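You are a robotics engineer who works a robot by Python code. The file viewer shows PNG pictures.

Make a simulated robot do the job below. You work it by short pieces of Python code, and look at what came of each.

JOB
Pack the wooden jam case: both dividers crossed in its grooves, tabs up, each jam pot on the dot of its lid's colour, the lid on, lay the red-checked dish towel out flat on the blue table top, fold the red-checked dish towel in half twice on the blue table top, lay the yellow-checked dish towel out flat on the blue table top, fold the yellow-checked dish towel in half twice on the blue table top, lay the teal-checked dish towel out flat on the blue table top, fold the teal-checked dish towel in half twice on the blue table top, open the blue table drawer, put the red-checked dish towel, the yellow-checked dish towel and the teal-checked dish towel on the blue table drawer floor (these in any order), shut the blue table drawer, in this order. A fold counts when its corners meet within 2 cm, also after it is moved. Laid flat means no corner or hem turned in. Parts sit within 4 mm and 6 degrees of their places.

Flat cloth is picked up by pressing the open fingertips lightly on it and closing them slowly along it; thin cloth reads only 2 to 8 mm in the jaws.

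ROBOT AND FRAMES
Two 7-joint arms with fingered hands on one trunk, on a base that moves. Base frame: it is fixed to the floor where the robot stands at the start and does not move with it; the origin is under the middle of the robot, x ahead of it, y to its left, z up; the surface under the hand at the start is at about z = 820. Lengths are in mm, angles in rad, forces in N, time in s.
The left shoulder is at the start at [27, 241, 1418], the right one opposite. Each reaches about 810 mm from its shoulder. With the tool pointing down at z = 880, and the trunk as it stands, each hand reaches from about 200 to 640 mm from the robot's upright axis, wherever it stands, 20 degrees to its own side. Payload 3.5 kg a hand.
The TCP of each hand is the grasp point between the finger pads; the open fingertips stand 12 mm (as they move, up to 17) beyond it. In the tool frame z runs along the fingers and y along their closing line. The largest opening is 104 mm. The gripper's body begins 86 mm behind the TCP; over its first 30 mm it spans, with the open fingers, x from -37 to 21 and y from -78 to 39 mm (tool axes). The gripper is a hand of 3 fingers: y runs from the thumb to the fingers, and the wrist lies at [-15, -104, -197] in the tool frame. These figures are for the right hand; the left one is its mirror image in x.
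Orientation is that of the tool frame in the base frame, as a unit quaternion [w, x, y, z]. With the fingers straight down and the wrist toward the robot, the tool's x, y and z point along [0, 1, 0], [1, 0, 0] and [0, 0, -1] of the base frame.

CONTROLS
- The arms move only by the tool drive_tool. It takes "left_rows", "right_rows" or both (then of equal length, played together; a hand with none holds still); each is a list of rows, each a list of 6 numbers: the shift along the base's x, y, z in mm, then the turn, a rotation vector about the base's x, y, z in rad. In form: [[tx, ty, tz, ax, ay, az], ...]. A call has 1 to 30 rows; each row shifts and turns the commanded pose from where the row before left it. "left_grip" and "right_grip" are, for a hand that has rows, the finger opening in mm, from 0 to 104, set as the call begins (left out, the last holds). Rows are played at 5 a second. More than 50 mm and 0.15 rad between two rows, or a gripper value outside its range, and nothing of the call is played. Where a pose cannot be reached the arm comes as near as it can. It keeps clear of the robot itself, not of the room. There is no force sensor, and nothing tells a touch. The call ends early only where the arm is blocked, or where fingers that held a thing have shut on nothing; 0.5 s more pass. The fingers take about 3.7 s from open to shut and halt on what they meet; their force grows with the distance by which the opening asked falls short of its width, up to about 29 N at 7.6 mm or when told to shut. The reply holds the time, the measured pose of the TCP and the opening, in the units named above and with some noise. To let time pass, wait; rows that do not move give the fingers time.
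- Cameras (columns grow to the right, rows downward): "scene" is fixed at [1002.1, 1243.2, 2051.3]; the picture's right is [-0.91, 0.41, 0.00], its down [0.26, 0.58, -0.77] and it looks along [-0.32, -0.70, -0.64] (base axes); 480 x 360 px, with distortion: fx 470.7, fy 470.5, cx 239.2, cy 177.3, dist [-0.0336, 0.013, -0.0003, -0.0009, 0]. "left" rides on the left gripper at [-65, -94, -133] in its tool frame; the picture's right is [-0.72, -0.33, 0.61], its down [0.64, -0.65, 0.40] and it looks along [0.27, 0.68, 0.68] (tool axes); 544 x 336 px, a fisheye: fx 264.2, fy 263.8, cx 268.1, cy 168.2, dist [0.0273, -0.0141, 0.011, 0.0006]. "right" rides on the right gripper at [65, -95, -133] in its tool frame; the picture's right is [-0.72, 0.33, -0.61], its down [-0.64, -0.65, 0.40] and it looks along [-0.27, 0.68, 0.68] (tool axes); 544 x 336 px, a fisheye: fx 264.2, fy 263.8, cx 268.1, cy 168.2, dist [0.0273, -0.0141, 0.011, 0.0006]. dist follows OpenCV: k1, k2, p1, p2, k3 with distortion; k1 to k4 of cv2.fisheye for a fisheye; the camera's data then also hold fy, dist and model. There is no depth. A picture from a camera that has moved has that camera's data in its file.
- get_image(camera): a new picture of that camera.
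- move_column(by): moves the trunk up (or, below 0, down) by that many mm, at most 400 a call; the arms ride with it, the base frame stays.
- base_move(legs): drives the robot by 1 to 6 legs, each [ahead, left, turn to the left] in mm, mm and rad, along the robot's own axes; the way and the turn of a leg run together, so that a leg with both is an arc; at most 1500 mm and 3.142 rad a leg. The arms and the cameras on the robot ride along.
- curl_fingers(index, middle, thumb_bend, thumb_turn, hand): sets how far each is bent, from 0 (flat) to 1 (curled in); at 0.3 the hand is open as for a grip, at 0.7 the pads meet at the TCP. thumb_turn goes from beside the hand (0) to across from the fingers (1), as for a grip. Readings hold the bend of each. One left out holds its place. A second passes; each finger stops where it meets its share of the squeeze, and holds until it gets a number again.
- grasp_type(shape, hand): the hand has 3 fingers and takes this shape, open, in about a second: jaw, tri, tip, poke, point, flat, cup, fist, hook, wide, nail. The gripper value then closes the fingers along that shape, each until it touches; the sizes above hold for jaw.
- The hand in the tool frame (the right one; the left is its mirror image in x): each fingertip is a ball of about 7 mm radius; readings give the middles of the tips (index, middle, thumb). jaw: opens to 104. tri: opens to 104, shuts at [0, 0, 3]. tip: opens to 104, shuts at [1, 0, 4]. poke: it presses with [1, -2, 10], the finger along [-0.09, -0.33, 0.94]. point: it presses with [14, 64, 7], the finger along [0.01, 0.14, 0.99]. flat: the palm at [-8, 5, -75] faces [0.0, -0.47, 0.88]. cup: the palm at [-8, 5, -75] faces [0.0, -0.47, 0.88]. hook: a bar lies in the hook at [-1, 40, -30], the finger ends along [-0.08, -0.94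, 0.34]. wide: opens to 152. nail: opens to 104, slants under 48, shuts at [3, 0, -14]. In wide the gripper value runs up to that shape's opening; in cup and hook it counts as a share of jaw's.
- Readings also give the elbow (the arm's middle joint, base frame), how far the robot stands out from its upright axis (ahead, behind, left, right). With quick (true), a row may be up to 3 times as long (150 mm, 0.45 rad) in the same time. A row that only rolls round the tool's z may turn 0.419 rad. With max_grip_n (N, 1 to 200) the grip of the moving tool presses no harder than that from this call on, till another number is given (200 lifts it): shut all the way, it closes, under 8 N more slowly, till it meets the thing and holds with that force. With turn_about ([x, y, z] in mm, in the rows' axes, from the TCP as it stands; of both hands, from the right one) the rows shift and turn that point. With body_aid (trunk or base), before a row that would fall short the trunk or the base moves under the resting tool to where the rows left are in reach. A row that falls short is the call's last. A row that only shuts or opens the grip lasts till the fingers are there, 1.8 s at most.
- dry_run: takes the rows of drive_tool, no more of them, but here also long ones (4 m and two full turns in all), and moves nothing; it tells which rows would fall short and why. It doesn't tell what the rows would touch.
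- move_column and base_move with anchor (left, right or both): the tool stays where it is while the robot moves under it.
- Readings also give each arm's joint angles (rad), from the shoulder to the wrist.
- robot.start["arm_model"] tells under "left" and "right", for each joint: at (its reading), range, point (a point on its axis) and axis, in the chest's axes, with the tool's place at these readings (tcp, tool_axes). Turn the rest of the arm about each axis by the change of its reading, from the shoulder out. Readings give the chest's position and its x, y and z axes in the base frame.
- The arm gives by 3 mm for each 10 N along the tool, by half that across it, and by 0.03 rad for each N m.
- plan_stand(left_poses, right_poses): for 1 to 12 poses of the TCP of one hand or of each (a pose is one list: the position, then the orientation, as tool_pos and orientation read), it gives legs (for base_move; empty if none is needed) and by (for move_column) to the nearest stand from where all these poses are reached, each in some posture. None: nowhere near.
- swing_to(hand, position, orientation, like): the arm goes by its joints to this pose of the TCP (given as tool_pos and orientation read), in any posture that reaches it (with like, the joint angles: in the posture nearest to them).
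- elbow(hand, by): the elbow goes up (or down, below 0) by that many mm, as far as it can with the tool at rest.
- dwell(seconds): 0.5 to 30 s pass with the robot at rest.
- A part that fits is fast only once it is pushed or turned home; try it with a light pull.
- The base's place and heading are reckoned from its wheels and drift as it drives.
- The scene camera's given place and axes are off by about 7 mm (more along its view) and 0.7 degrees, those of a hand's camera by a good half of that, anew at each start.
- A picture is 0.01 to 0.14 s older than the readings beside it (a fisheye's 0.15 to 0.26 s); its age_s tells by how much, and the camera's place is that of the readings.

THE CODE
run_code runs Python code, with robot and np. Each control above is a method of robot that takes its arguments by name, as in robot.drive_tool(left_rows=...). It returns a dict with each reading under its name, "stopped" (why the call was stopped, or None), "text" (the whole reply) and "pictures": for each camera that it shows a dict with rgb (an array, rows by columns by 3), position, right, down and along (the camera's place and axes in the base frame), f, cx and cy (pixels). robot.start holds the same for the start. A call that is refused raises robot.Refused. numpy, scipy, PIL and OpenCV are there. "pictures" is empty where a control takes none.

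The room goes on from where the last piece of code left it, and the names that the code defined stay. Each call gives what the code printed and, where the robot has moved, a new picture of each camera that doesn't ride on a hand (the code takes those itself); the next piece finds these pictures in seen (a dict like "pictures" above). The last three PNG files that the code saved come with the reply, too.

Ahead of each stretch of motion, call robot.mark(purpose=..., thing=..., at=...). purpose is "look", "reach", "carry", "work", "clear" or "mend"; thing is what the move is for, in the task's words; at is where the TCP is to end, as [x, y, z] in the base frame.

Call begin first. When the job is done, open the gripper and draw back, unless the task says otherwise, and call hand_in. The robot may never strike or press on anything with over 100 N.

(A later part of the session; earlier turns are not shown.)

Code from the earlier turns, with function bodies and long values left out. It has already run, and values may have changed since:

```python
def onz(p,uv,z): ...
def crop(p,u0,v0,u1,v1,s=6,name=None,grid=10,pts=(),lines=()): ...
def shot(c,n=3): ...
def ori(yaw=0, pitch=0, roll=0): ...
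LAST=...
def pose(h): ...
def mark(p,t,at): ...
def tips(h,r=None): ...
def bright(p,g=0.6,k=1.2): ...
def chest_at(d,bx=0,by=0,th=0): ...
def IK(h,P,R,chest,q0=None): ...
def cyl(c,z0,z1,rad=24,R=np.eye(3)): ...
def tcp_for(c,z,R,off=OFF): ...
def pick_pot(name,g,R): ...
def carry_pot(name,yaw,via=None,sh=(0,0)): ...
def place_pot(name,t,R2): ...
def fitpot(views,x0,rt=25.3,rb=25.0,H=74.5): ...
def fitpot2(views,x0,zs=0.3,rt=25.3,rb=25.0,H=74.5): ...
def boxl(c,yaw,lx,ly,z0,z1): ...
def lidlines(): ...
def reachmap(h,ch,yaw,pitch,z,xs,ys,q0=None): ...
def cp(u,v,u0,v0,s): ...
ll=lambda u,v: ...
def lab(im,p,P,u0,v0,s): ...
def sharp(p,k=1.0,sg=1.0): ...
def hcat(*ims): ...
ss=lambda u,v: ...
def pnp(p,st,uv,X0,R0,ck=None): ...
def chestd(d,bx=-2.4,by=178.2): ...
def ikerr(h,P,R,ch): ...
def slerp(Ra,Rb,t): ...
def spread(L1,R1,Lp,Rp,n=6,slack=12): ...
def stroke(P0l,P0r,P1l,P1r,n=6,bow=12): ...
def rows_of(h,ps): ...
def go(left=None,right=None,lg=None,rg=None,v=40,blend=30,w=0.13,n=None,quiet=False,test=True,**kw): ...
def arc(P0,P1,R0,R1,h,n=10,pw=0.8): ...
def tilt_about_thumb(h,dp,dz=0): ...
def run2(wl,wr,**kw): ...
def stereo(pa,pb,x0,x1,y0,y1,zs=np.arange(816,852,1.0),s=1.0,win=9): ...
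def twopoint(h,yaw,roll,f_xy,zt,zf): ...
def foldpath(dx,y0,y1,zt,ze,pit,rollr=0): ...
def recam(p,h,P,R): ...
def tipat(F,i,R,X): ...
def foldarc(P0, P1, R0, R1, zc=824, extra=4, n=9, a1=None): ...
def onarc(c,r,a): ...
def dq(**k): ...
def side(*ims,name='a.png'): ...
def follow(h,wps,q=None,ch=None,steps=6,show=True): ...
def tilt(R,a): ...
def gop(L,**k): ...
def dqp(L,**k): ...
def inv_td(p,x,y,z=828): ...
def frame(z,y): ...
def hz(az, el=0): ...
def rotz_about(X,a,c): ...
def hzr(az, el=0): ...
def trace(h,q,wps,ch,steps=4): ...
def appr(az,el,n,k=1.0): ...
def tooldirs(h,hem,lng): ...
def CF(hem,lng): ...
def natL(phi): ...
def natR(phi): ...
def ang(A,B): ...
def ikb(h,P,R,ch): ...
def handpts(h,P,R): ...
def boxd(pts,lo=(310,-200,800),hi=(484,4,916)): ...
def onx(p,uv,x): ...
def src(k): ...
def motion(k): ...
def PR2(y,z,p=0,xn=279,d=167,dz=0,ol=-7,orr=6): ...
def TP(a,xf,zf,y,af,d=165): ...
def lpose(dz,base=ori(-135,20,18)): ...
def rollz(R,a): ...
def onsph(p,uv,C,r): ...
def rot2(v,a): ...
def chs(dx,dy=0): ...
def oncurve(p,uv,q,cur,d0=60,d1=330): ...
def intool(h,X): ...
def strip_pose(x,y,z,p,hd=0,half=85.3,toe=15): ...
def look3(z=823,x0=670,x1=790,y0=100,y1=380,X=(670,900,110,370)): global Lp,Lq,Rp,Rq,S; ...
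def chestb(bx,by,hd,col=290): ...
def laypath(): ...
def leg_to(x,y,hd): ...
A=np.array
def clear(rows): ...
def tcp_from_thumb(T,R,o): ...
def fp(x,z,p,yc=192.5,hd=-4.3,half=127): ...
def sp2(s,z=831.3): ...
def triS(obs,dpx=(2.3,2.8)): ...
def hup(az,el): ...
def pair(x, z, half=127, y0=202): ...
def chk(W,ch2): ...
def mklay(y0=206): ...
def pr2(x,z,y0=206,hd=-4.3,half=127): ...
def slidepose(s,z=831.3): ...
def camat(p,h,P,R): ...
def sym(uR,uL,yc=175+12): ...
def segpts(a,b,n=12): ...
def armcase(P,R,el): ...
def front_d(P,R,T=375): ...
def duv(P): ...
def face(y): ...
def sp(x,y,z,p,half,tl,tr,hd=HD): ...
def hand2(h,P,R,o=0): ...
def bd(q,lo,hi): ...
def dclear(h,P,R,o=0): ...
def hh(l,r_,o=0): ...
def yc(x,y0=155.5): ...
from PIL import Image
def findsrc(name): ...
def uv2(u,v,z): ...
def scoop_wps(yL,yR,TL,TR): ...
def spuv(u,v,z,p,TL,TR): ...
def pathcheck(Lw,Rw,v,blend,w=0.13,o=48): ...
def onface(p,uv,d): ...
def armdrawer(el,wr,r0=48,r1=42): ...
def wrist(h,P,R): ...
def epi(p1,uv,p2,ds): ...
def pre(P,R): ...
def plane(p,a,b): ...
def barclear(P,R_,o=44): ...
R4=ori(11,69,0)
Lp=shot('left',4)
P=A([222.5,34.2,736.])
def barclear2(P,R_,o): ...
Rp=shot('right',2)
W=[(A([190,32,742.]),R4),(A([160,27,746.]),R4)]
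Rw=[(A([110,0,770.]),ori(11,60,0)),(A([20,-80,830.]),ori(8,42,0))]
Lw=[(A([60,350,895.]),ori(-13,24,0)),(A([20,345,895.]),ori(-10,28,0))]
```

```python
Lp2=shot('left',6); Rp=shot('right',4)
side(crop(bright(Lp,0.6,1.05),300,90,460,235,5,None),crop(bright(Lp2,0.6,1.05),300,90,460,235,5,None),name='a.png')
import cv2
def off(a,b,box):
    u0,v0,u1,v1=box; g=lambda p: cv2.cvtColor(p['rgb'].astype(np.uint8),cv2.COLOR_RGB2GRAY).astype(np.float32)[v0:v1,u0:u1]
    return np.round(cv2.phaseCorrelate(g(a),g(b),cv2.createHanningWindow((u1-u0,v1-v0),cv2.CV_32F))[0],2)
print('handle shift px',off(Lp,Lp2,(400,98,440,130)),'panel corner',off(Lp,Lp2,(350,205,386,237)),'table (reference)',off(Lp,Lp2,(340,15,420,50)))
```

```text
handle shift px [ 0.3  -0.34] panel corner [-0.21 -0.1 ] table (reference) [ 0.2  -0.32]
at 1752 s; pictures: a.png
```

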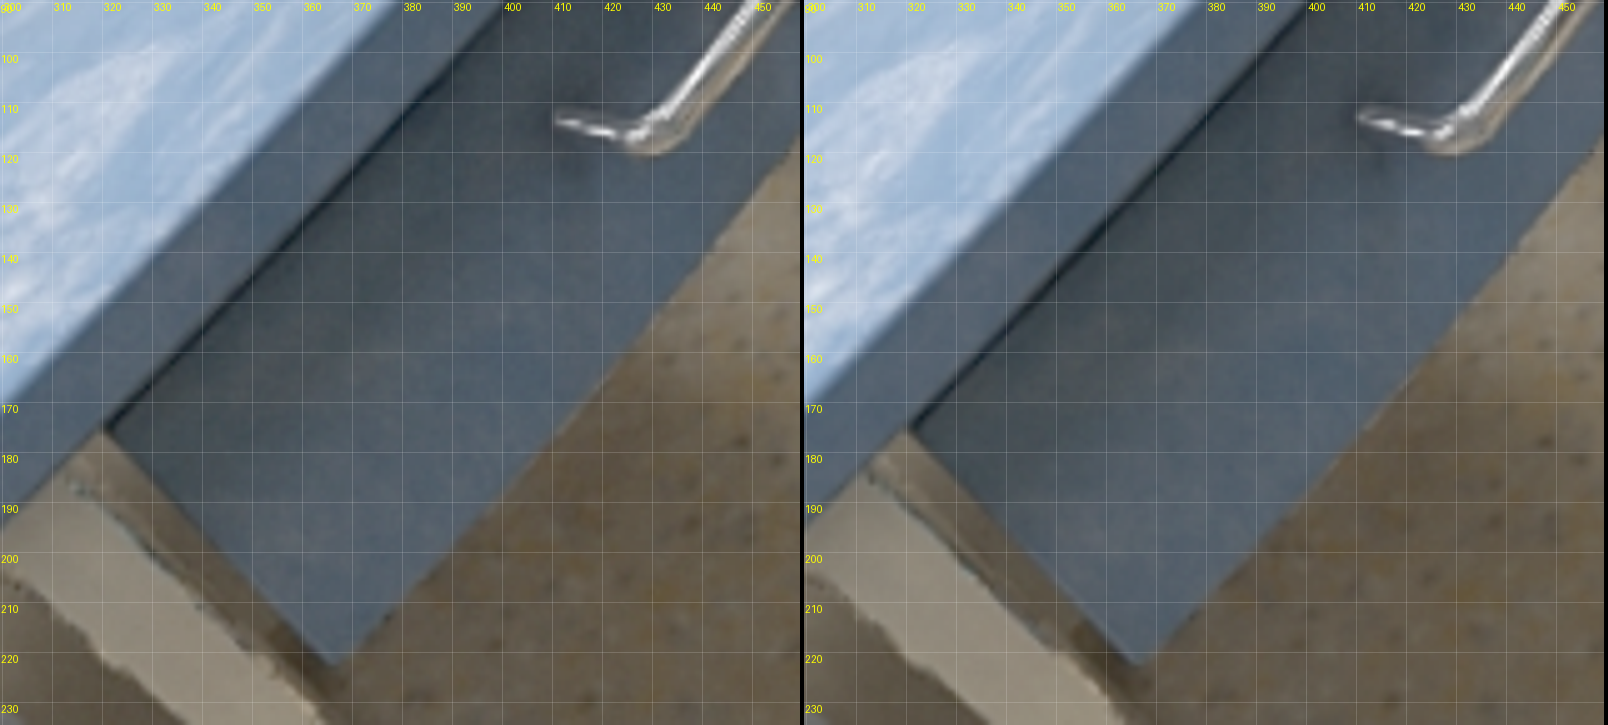

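```python
Rw=[(A([110,0,770.]),ori(11,60,0)),(A([30,-80,825.]),ori(8,42,0))]
Lw=[(A([70,352,885.]),ori(-14,24,0)),(A([45,350,875.]),ori(-12,28,0))]
mark('clear','blue table drawer',[30,-80,825])
go(left=Lw,right=Rw,lg=80,rg=80,v=20,blend=20)
S=shot('scene',8); Lp=shot('left',4); Rp=shot('right',4)
S0=robot.start['pictures']['scene']
a=Image.fromarray(np.asarray(S0['rgb']).astype(np.uint8)).resize((960,720),Image.LANCZOS); b=Image.fromarray(S['rgb'].astype(np.uint8)).resize((960,720),Image.LANCZOS)
side(a,b,name='a.png')
side(Image.fromarray(bright(Lp,0.8,1.0)['rgb'].astype(np.uint8)).resize((816,504)),Image.fromarray(bright(Rp,0.8,1.0)['rgb'].astype(np.uint8)).resize((816,504)),name='b.png')
```

```text
t 1754.2 rows 11 stopped None
left [ 46.9 347.8 873.8] [-11.9  27.8  -0.1] w 79.2 err [ 1.9 -2.2 -1.2] [-0.   0.2  0.1] q [1.04, 1.19, -1.32, 2.41, -0.03, -1.02, 1.4] elb [-251.0, 650.0, 1039.0]
right [ 31.8 -80.8 823.8] [ 8.  42.   0.2] w 80.8 err [ 1.8 -0.8 -1.2] [ 0.2 -0.   0.1] q [0.32, 1.07, -0.91, 2.29, -0.76, -0.91, 1.62] elb [-322.0, -354.0, 964.0]
at 1754 s; pictures: scene, a.png, b.png
```

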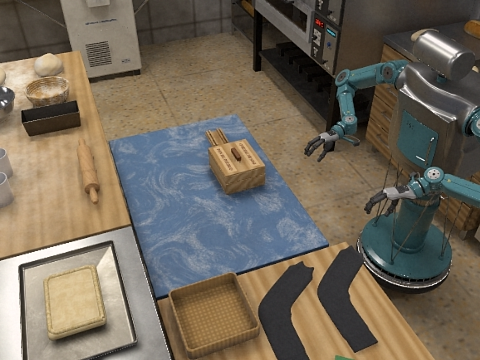

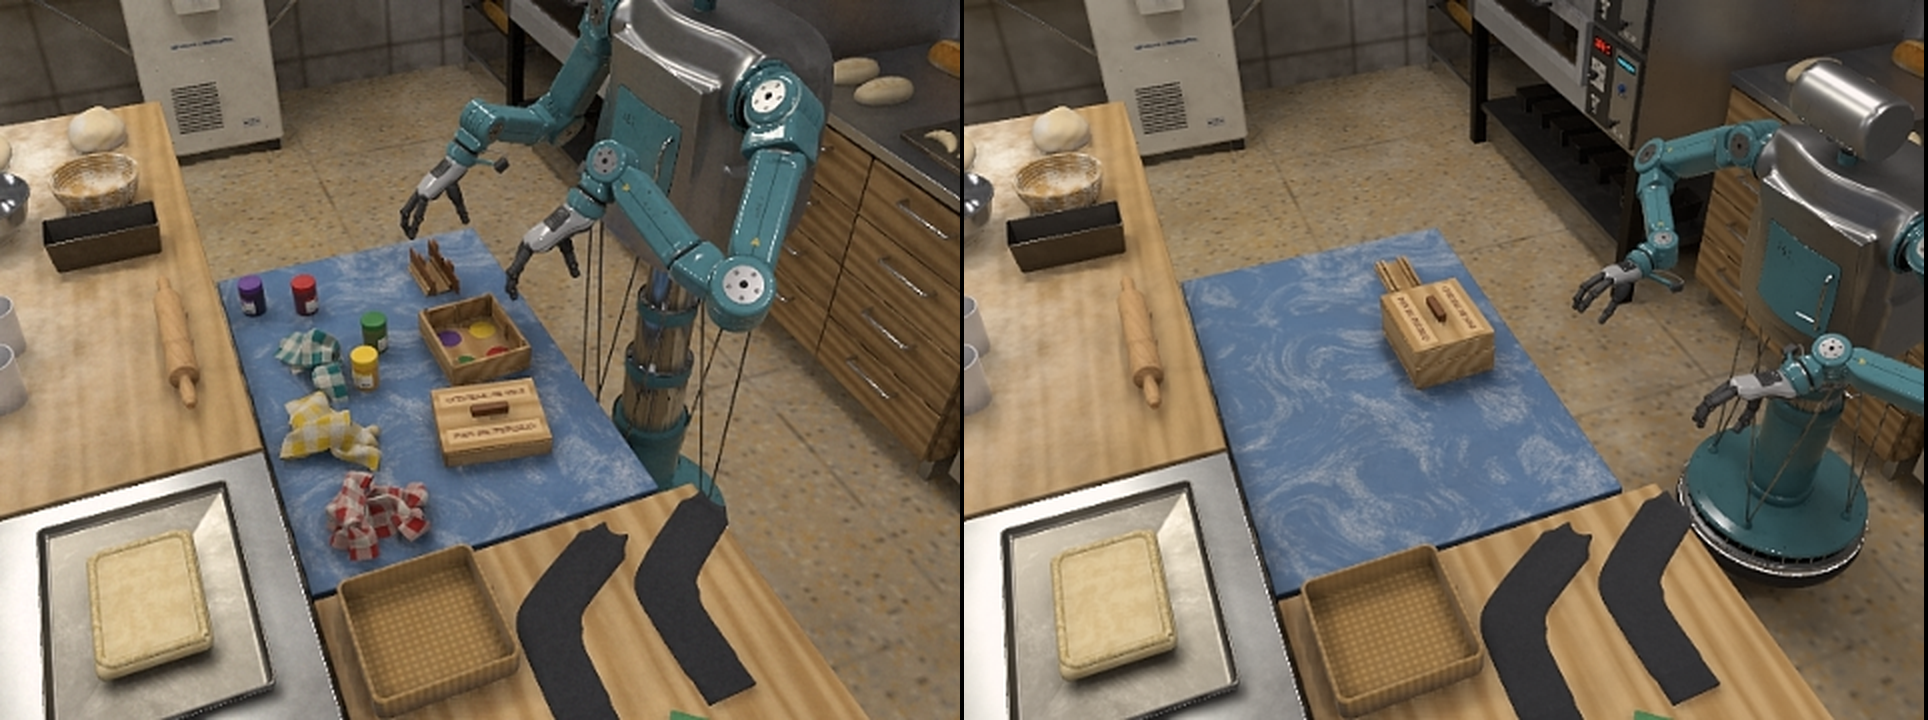

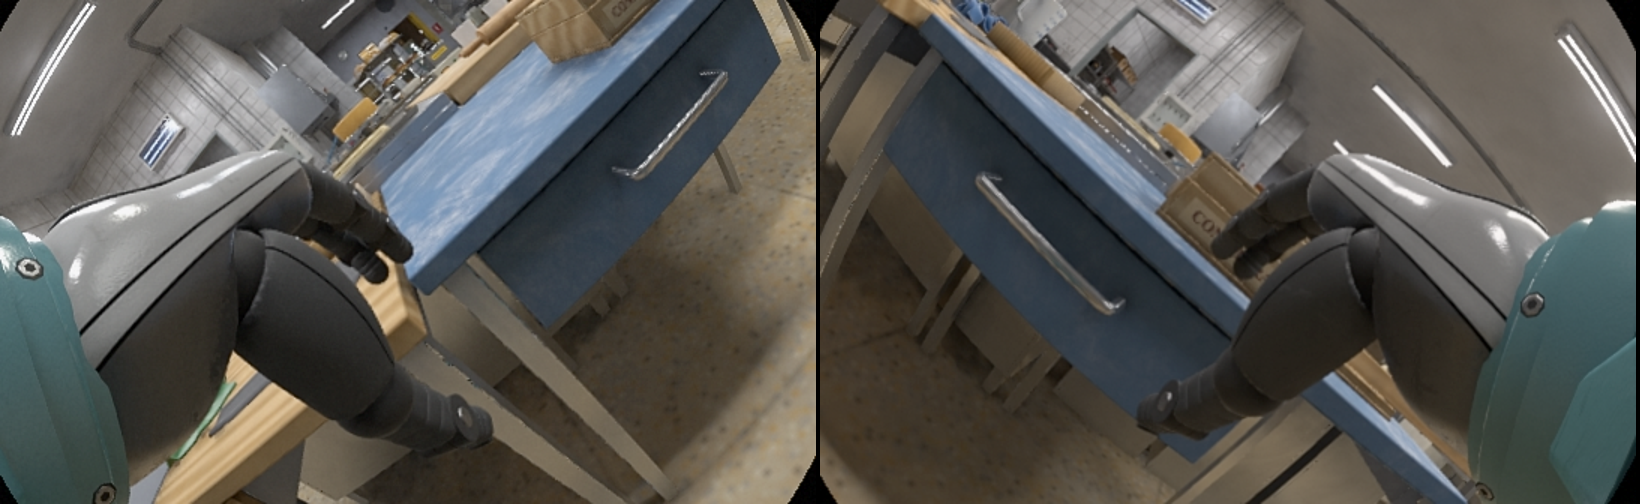

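Request:
hand_in()

```text
Handed in.
```

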